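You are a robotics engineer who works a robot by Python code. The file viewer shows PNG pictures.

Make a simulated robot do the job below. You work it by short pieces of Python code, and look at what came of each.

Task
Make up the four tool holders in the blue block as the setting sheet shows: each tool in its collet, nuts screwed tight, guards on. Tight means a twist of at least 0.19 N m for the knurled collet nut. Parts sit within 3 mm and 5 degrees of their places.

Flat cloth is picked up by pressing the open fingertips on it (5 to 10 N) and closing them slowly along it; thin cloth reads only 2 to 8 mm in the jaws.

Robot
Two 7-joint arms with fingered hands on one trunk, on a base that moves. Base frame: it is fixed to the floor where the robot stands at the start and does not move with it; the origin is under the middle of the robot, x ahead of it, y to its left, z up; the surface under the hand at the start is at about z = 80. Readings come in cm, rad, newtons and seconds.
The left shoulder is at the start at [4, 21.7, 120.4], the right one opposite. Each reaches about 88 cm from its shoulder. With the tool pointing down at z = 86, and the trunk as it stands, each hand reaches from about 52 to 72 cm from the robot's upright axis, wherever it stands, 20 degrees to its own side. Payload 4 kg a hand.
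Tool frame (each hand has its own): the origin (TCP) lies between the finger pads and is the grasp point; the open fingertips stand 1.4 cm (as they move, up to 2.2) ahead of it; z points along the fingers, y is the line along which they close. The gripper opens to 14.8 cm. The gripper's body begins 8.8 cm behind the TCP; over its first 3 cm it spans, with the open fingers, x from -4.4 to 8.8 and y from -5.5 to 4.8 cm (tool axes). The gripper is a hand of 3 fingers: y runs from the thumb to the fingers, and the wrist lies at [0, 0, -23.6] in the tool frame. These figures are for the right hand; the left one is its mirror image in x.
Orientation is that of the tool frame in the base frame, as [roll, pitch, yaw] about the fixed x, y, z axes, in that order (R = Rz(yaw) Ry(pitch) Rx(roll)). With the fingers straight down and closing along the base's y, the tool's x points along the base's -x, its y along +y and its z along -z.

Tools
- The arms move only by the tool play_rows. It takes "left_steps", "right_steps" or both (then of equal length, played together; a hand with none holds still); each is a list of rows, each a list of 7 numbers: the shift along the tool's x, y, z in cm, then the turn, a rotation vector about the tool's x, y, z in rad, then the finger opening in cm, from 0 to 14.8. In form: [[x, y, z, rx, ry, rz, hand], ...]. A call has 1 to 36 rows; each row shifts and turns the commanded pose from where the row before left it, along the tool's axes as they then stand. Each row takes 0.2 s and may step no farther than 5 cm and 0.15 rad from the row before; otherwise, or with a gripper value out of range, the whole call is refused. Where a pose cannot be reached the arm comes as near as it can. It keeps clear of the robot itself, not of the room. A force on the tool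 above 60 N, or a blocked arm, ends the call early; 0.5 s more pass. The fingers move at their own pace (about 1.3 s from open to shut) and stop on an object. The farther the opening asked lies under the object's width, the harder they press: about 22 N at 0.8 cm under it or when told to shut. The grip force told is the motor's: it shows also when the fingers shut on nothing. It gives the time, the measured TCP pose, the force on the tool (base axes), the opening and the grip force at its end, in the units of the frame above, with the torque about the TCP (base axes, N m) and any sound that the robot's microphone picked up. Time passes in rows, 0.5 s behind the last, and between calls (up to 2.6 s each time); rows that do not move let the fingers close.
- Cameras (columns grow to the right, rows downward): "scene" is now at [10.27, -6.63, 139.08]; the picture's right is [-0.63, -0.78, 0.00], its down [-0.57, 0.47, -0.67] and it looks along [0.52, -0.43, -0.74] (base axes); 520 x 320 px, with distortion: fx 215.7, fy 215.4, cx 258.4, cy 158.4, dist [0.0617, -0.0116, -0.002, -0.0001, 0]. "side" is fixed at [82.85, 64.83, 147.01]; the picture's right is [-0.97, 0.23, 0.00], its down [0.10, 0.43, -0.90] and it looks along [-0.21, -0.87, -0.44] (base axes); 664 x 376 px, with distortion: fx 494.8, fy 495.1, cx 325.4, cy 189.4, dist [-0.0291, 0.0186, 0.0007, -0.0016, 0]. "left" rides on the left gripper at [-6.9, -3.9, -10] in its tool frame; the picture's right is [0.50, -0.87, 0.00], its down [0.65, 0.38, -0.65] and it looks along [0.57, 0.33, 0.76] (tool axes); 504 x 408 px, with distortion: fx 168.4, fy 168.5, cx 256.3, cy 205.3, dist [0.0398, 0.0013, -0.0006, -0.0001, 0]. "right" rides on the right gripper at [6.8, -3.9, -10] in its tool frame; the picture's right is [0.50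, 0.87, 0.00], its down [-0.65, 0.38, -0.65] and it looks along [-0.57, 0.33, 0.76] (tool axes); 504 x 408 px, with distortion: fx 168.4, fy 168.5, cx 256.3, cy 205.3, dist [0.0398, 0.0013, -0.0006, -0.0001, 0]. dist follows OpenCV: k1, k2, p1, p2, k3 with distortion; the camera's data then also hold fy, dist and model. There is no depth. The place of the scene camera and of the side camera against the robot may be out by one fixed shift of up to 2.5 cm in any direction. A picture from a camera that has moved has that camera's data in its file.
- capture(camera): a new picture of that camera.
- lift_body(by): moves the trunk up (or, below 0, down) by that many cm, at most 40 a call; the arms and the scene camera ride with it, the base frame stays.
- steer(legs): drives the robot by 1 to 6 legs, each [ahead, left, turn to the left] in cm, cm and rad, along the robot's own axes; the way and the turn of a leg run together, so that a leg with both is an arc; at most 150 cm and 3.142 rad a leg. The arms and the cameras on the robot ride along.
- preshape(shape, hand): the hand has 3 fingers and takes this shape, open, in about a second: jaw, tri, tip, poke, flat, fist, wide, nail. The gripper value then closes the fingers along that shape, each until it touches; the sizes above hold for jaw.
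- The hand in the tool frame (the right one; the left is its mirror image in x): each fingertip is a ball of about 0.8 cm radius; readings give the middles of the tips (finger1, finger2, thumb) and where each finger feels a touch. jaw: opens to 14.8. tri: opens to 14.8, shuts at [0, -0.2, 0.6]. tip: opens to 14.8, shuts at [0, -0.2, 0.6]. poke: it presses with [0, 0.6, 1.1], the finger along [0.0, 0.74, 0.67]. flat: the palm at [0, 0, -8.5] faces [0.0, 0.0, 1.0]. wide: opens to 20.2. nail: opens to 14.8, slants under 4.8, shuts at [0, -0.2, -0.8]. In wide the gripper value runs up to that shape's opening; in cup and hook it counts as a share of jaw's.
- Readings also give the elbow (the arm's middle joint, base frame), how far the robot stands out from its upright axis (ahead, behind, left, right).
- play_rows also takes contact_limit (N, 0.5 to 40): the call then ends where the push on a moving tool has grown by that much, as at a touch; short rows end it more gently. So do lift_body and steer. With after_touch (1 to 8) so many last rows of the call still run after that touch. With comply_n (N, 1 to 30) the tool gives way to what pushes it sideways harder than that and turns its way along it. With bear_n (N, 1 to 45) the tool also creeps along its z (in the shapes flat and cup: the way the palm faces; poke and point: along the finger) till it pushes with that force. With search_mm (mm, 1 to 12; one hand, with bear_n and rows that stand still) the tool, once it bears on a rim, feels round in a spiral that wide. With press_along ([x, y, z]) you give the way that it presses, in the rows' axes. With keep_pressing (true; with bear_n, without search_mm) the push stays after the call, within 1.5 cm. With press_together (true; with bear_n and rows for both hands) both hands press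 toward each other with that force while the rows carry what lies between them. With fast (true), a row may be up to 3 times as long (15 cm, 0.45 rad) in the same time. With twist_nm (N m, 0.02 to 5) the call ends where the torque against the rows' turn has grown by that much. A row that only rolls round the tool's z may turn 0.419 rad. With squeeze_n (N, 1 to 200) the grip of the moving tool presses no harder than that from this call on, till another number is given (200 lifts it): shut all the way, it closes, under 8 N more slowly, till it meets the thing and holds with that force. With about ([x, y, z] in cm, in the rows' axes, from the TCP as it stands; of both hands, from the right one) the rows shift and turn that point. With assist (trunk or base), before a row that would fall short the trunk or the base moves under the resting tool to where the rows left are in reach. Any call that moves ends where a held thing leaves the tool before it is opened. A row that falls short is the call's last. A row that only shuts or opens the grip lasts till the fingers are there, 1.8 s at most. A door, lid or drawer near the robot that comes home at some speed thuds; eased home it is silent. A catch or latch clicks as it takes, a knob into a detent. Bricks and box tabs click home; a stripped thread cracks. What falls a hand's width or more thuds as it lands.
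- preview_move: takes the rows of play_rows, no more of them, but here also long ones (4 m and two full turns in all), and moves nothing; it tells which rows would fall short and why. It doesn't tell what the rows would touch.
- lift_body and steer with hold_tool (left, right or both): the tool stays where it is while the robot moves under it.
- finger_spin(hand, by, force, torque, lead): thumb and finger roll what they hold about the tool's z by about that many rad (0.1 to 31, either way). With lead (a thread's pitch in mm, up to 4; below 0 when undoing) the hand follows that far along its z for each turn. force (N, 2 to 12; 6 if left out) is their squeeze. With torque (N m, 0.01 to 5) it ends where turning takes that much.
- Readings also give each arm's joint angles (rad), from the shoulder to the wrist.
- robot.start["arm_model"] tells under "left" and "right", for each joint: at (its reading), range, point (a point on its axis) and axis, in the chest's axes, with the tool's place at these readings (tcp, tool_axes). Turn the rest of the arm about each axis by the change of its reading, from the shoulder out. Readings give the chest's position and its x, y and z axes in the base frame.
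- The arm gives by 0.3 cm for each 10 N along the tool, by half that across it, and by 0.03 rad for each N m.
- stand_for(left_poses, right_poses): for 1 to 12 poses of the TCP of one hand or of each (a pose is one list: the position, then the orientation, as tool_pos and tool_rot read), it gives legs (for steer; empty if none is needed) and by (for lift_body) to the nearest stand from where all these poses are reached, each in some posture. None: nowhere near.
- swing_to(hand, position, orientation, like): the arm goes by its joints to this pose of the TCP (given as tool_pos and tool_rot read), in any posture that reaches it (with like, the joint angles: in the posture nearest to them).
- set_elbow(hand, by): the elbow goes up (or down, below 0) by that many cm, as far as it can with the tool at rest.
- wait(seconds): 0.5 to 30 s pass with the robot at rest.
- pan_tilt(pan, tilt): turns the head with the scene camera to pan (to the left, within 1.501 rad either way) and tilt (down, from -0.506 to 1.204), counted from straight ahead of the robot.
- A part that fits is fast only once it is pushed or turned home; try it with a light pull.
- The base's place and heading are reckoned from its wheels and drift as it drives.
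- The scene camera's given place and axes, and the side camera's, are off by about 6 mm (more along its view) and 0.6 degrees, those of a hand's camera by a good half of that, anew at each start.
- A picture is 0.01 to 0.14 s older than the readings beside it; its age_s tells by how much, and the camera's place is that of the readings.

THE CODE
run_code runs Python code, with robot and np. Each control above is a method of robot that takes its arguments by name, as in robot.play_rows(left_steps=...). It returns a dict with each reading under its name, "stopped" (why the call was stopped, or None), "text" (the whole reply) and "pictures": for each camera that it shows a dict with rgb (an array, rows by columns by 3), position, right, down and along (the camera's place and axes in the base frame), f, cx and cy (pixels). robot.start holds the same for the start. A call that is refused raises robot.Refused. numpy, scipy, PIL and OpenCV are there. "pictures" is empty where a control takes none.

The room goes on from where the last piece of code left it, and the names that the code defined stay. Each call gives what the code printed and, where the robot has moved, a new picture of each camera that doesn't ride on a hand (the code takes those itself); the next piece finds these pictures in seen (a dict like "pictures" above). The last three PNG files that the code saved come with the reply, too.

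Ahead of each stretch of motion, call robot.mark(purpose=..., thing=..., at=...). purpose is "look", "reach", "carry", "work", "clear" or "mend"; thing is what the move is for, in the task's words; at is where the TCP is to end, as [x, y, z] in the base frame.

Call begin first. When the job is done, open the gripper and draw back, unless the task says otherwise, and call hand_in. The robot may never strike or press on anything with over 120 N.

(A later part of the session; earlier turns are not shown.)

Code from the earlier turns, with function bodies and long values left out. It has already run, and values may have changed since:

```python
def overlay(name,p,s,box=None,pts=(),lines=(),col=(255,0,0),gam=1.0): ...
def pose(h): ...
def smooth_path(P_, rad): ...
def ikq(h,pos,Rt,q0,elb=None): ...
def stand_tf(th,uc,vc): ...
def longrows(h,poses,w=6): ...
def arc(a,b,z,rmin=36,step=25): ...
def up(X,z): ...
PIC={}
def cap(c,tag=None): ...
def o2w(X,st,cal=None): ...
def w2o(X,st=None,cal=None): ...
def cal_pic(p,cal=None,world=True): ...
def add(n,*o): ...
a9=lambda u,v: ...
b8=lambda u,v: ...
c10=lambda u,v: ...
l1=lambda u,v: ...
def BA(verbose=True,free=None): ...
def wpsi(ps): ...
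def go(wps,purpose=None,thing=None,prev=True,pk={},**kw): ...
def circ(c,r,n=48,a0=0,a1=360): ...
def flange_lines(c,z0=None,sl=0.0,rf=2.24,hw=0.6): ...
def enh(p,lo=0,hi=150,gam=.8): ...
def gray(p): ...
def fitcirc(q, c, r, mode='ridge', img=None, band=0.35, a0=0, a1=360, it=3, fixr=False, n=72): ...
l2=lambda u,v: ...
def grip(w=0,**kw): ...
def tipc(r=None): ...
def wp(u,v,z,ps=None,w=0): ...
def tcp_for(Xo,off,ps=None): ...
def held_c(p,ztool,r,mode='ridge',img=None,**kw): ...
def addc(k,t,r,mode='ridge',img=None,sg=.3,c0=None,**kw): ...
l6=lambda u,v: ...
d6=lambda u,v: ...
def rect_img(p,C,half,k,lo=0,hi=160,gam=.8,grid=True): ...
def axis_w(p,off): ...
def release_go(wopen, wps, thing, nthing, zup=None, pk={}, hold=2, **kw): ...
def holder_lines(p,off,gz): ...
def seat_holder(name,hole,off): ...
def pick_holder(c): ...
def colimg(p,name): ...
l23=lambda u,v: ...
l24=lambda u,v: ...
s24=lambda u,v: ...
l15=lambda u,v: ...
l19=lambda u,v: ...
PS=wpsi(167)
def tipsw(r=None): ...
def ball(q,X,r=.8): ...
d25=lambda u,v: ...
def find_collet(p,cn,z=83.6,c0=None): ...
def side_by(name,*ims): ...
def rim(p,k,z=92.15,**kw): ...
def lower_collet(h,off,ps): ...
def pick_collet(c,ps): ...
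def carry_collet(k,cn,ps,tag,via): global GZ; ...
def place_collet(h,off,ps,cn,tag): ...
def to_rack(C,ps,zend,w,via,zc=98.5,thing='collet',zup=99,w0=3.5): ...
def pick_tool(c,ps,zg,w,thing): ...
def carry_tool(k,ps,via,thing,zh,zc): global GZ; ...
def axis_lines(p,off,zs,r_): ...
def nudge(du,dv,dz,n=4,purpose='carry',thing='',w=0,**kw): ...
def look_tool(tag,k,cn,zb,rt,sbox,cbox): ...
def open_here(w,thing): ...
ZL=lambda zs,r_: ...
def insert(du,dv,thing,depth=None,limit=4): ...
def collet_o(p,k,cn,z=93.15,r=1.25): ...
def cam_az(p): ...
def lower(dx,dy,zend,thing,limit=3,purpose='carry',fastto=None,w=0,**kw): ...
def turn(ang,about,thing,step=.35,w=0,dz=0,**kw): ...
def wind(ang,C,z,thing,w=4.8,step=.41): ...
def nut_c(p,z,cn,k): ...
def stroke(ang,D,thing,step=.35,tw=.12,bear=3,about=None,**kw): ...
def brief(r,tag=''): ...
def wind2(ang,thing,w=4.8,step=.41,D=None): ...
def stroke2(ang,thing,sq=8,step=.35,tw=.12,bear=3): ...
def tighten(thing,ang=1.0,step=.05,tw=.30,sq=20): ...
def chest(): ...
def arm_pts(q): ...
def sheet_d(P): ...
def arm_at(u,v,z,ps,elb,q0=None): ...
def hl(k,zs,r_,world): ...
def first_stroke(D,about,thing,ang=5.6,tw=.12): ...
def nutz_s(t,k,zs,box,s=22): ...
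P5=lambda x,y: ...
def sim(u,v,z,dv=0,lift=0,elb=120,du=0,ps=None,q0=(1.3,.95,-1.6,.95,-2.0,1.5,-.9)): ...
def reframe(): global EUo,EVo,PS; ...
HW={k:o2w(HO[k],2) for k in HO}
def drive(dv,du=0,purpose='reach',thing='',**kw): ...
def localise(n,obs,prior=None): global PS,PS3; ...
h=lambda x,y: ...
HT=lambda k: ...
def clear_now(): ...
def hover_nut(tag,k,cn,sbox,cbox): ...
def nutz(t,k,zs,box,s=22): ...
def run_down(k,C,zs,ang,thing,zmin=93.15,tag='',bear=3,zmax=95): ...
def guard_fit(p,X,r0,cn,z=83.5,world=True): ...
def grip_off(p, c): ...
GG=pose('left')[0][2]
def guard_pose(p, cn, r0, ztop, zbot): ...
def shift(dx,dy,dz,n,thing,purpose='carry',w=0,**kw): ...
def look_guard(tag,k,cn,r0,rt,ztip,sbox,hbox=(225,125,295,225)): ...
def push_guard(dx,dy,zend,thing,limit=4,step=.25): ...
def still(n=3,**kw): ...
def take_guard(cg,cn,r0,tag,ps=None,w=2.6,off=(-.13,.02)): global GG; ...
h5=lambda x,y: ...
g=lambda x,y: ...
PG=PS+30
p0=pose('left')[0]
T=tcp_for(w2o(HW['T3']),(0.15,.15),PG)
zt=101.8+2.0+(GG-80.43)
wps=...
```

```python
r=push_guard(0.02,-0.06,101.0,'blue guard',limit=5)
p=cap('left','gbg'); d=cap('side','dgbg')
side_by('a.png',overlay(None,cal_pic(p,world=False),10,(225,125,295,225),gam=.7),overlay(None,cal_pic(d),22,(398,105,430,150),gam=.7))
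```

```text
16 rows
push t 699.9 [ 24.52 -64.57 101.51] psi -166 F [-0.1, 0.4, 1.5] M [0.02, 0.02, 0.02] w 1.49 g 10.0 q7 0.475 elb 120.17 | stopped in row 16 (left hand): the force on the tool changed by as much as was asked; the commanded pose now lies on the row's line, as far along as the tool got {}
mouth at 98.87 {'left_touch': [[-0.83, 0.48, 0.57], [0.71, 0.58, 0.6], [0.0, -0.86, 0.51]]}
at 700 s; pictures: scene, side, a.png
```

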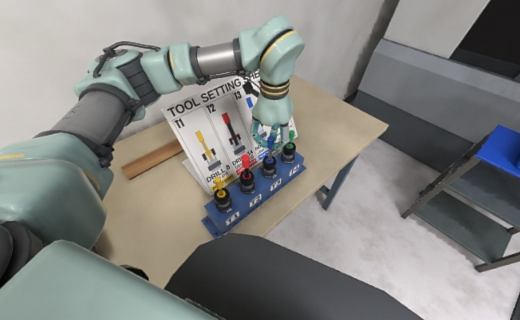

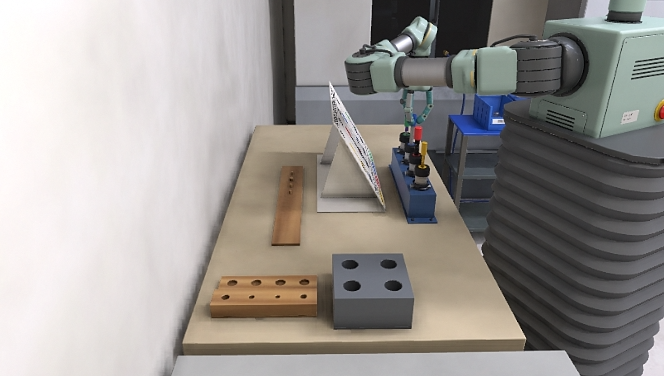

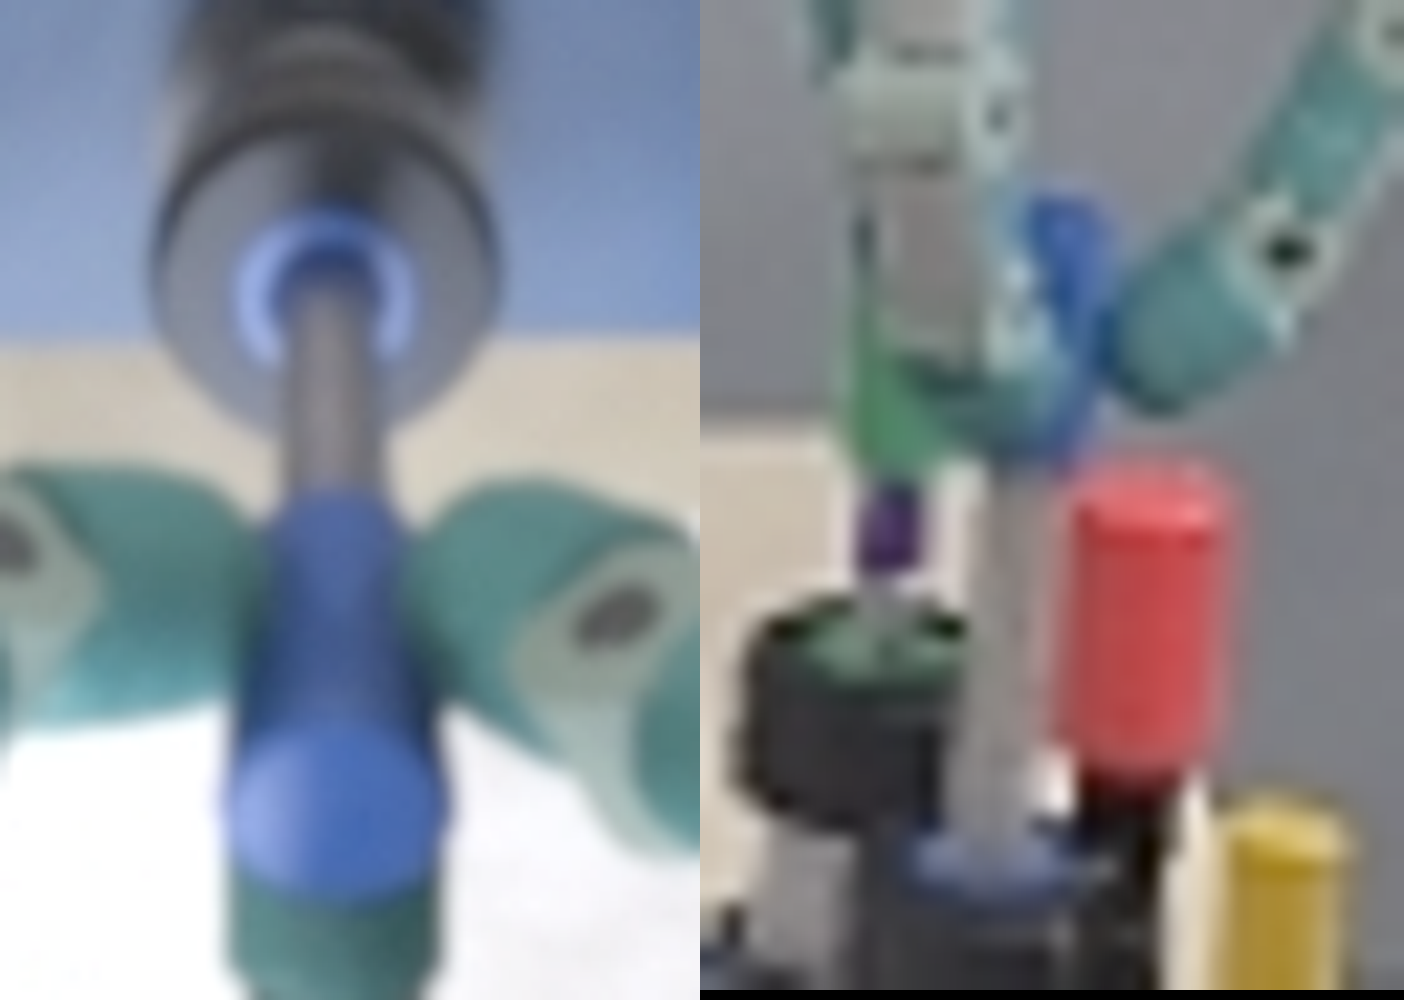

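```python
open_here(3.2,'blue guard')
p0=pose('left')[0]
wps=[(p0[0],p0[1],106.5,PG,3.2),wp(13,-54,111,PG,6),wp(19,-49,114.5,PG,10)]
r=go(wps,'clear','blue guard',pk=dict(vmax=2.6,vmin=.6,acc=.6,rad=2.5,w0=3.2)); clear_now()
p=cap('left','fin'); d=cap('side','dfin'); s_=cap('scene','sfin')
overlay('a.png',cal_pic(p,world=False),3,(60,40,460,330),gam=.7)
side_by('b.png',overlay(None,cal_pic(PIC['dgra']),11,(385,105,445,200),gam=.7),overlay(None,cal_pic(d),11,(385,105,445,200),gam=.7))
overlay('c.png',cal_pic(s_),8,(155,55,320,240),gam=.7)
```

```text
open [24.55, -64.34, 101.49] 3.23 [-0.4, -0.4, 0.3]
11 rows
t 703.7 stopped: None
left pos [33.91, -60.17, 114.3] psi -166.0 tilt [ 0.36 -0.01] F [0.2, -0.8, -0.3] M [0.01, -0.02, 0.01] w 9.79 g 0.1
   q [1.712, 0.867, -1.337, 1.88, -2.276, 2.382, 0.213] elbow [52.1, -40.37, 129.55] tips [[-5.05, 2.89, 0.53], [5.03, 2.98, 0.6], [0.06, -5.73, 0.6]]
   left joints allow a turn about the tool's z of : [3.316, -3.142]
elbow [ 31.1 -25.3 129.4] d elbow 27.1 fore 26.9 chest z 125.05
at 704 s; pictures: scene, side, a.png, b.png, c.png
```

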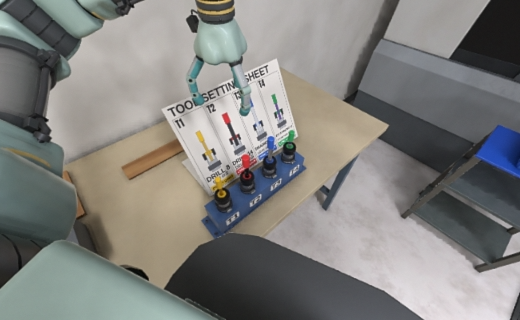

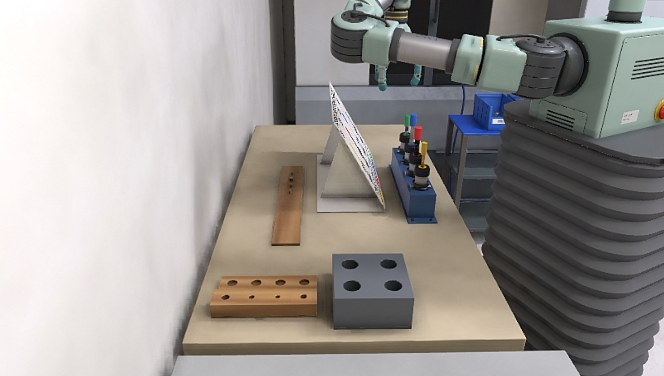

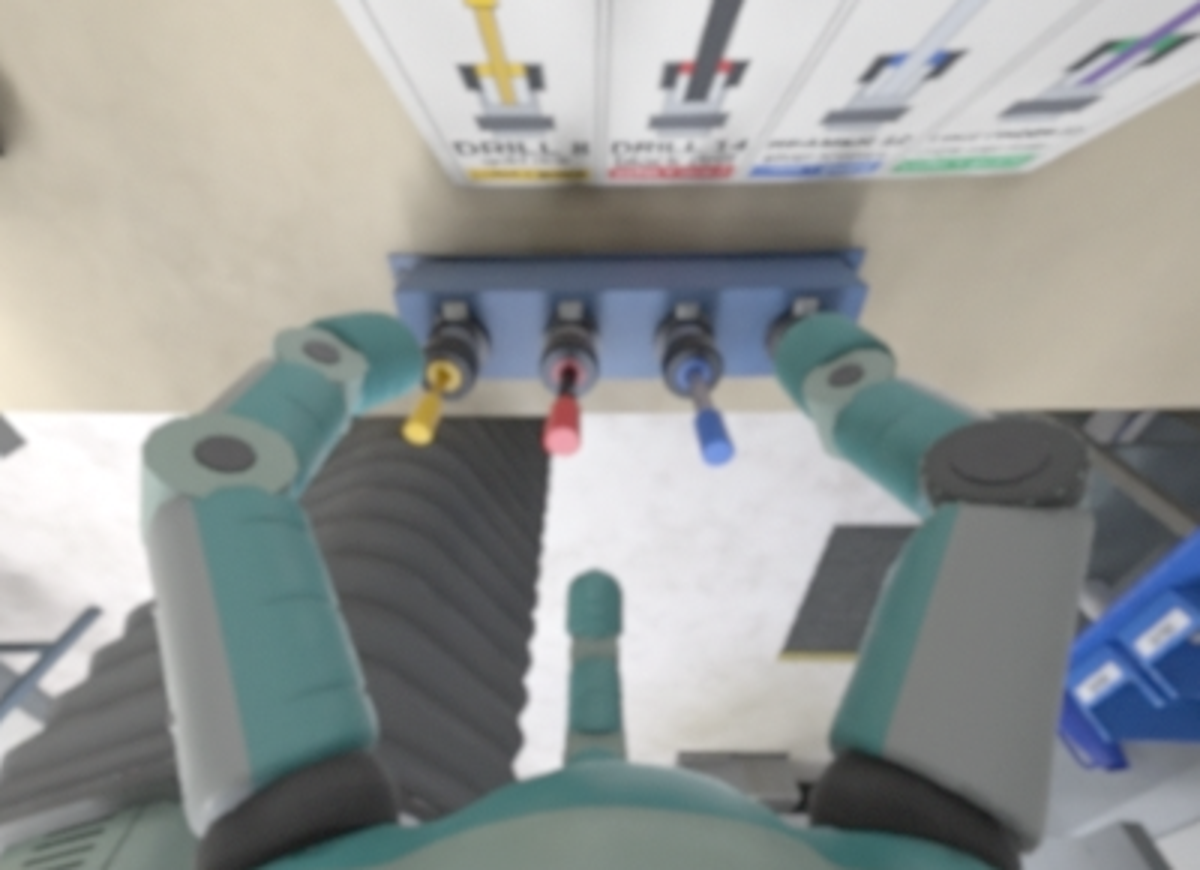

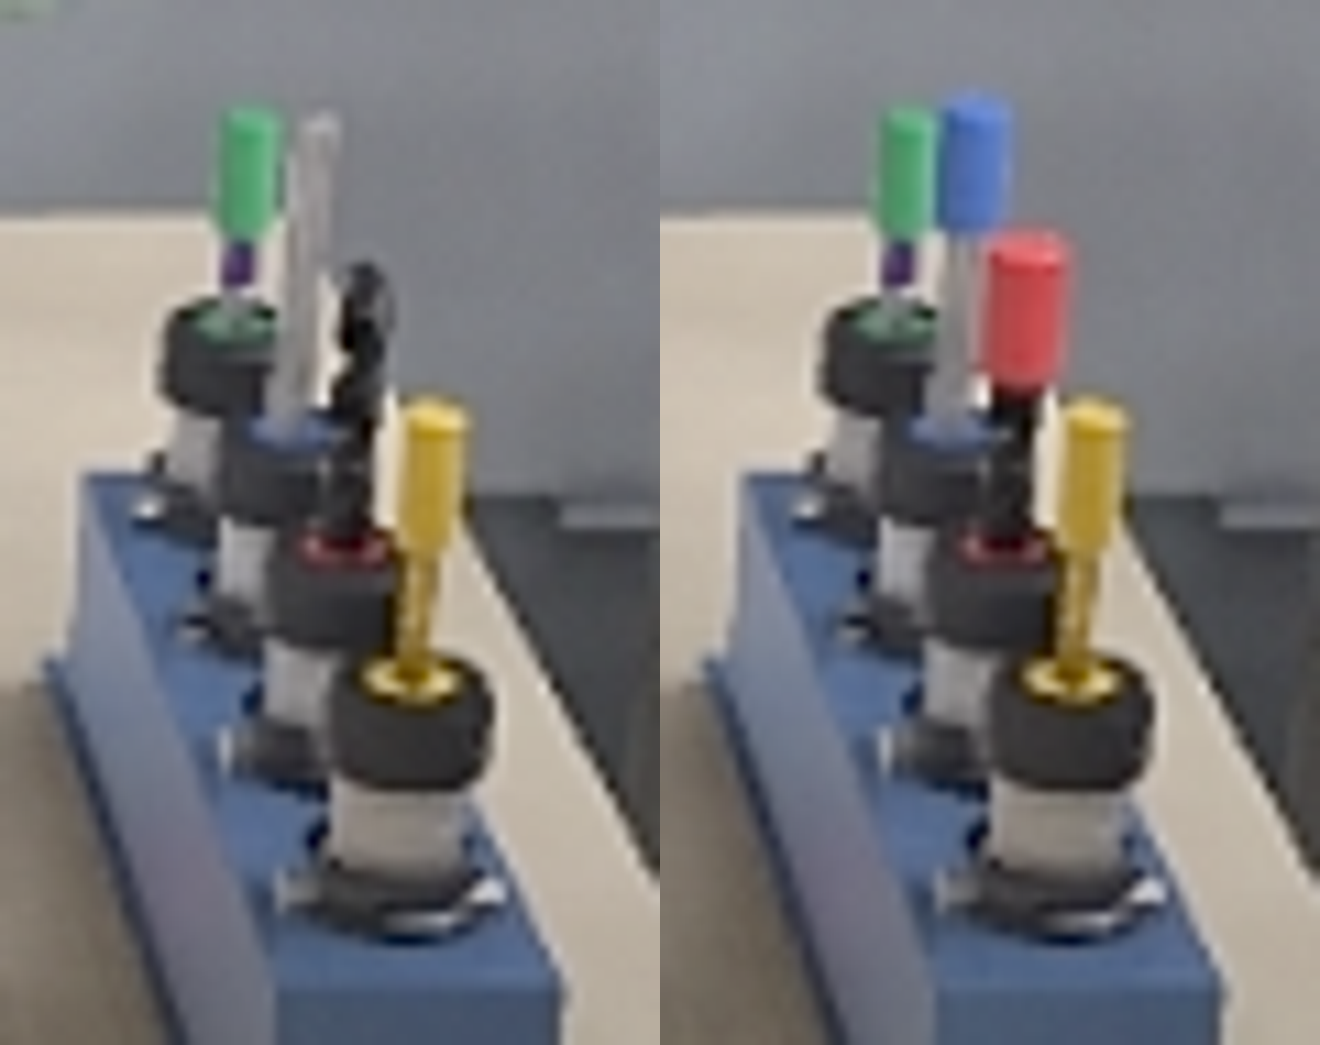

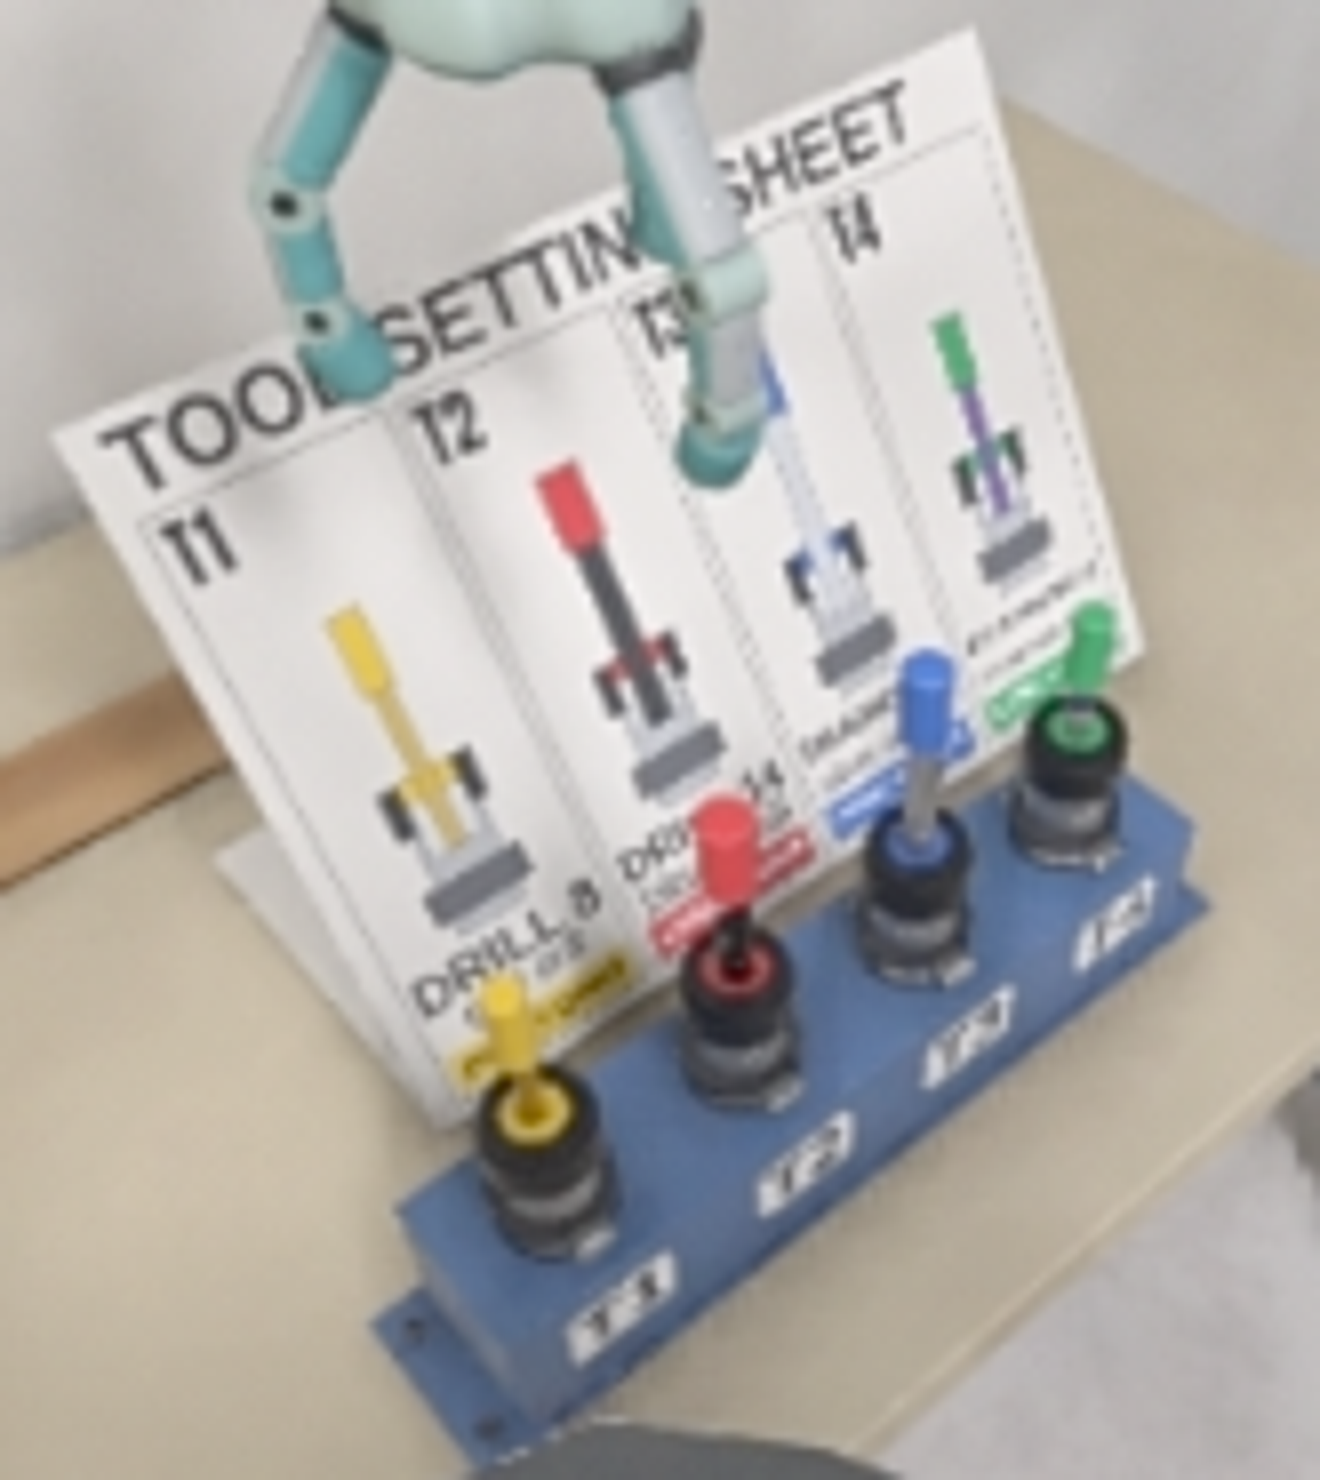

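```python
from PIL import Image
a=robot.start['pictures']['side']['rgb']; b=PIC['dfin']['rgb']
box=(slice(70,350),slice(175,530))
im=np.concatenate([a[box],b[box]],1); Image.fromarray(im).resize((im.shape[1]*2,im.shape[0]*2),Image.BICUBIC).save('a.png')
tops={'T1':(99.95,.73),'T2':(101.05,1.02),'T3':(102.05,.9)}
L=[]
for k,(z,r_) in tops.items():
    H=HW[k]; L+=[circ([H[0],H[1],zz],rr) for zz,rr in ((z,r_),(z-3.19,r_),(93.25,1.1))]
H=HW['T4']; L+=[circ([H[0],H[1],93.25],1.1)]+[circ([H[0],H[1],zz],.8) for zz in (98.6,95.4)]
side_by('b.png',overlay(None,cal_pic(PIC['dfin']),16,(392,108,440,180),gam=.7),overlay(None,cal_pic(PIC['dfin']),16,(392,108,440,180),gam=.7,lines=L))
q=cal_pic(PIC['fin'],world=False)
for k,cn in (('T1','yellow'),('T2','red'),('T3','blue')):
    z,r_=tops[k]; cc,r1,e,n=fitcirc(q,[*w2o(HW[k])[:2],93.25],1.1,'in',img=colimg(PIC['fin'],cn),band=.45)
    g=guard_fit(PIC['fin'],[cc[0],cc[1],z],r_,cn,z=z,world=False); print(k,'guard top - collet',(g-cc)[:2].round(2),'lean deg %.1f'%np.degrees(np.arctan2(np.linalg.norm((g-cc)[:2]),z-93.25)))
overlay('c.png',cal_pic(PIC['sfin']),13,(205,120,310,220),gam=.7)
```

```text
yellow free [ 29.12 -47.9   99.95] r 0.79 e 0.022 fixed [ 29.1  -47.82  99.95] 72
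T1 guard top - collet [-0.08  0.12] lean deg 1.2
red free [ 27.07 -56.08 101.05] r 1.10 e 0.035 fixed [ 26.96 -56.07 101.05] 72
T2 guard top - collet [-0.06  0.12] lean deg 1.0
blue free [ 24.38 -64.32 102.05] r 0.81 e 0.030 fixed [ 24.48 -64.26 102.05] 72
T3 guard top - collet [-0.16  0.05] lean deg 1.1
at 704 s; pictures: a.png, b.png, c.png
```

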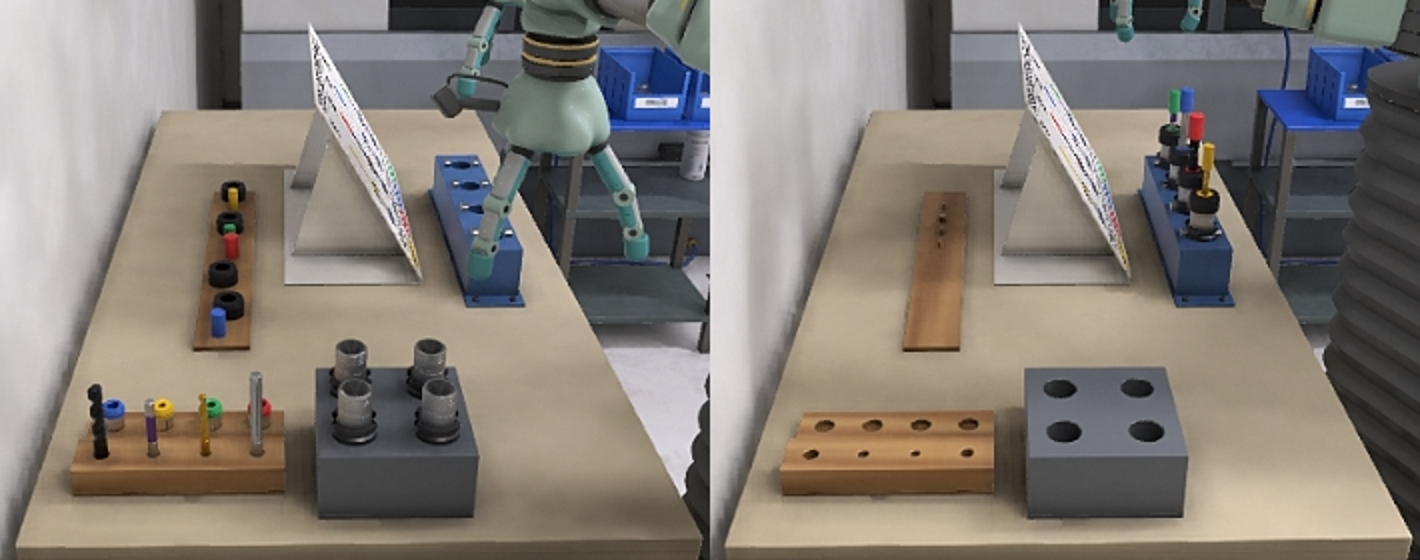

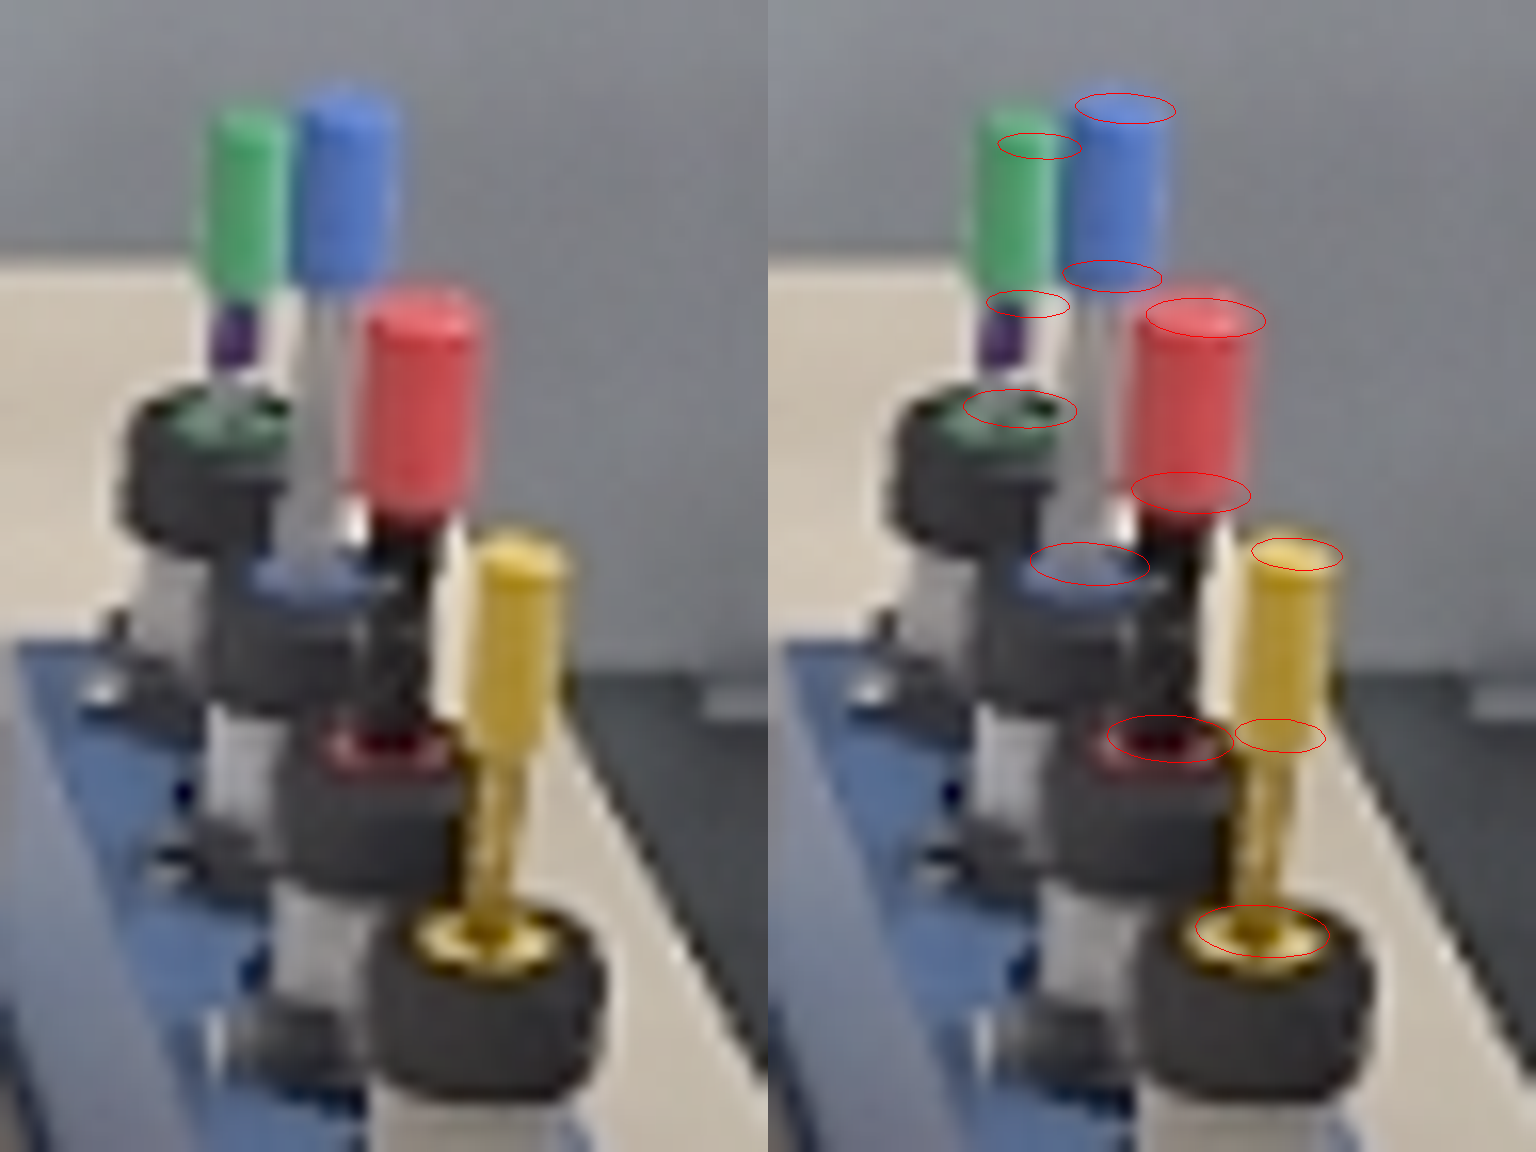

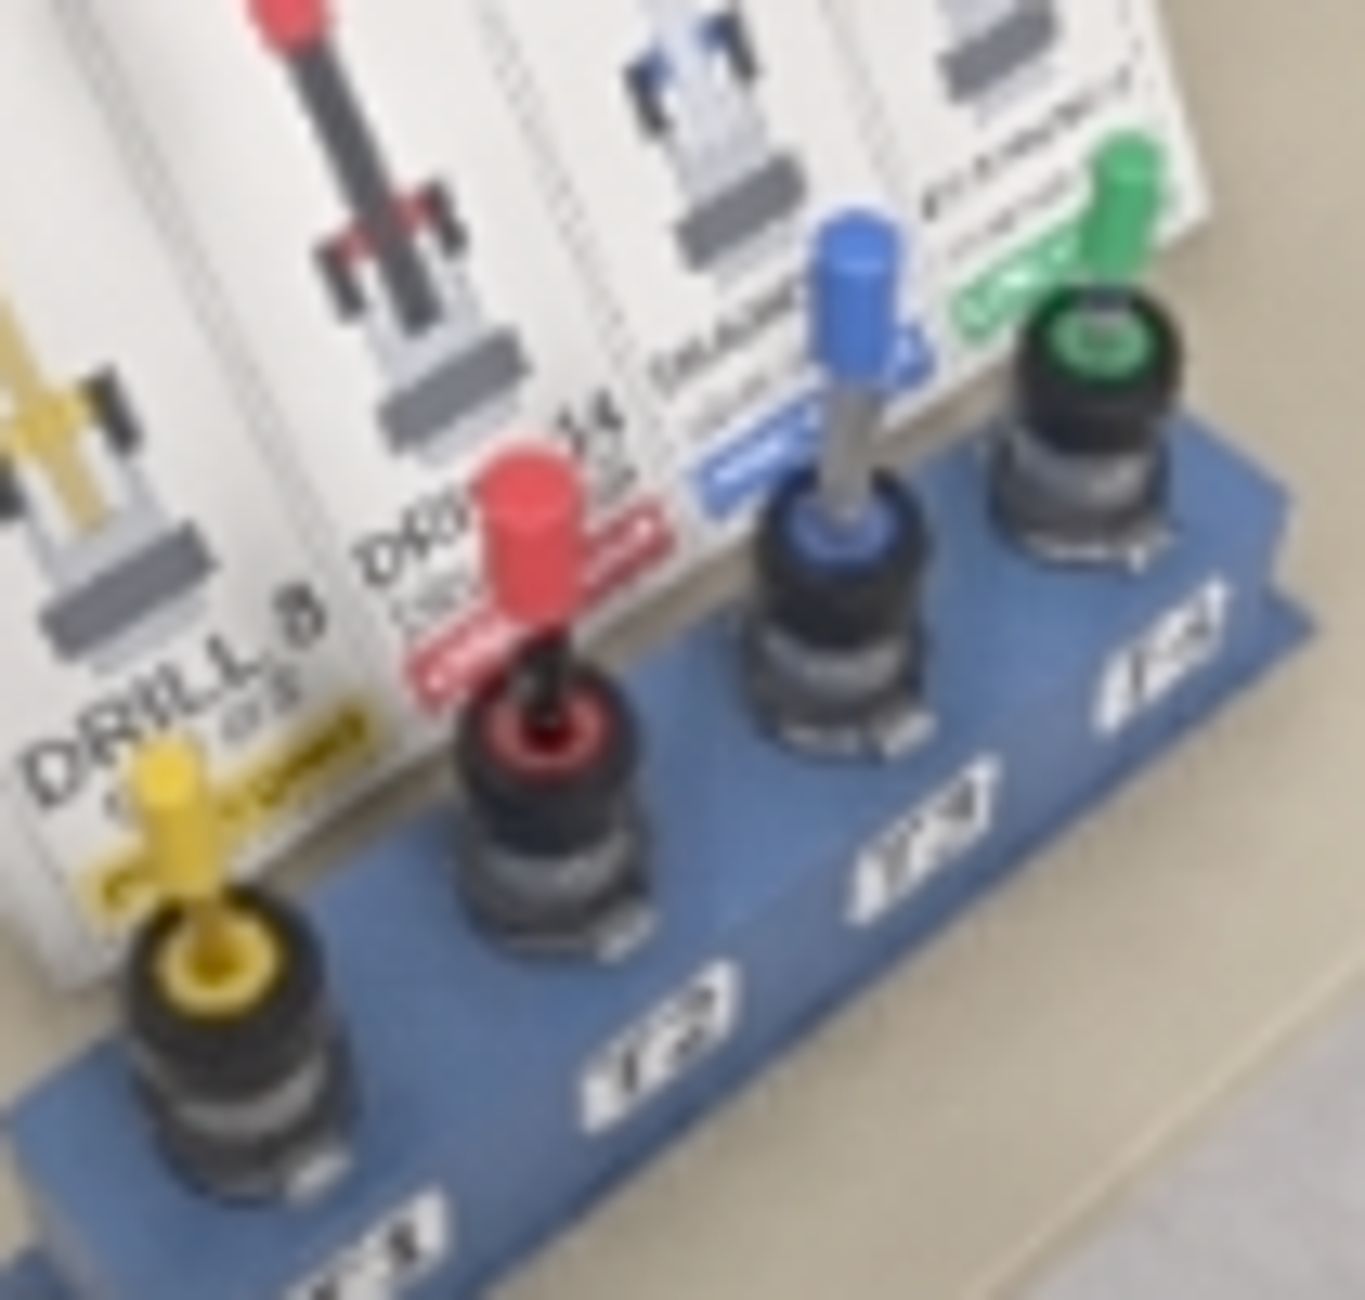

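Request:
hand_in()

```text
Handed in.
```

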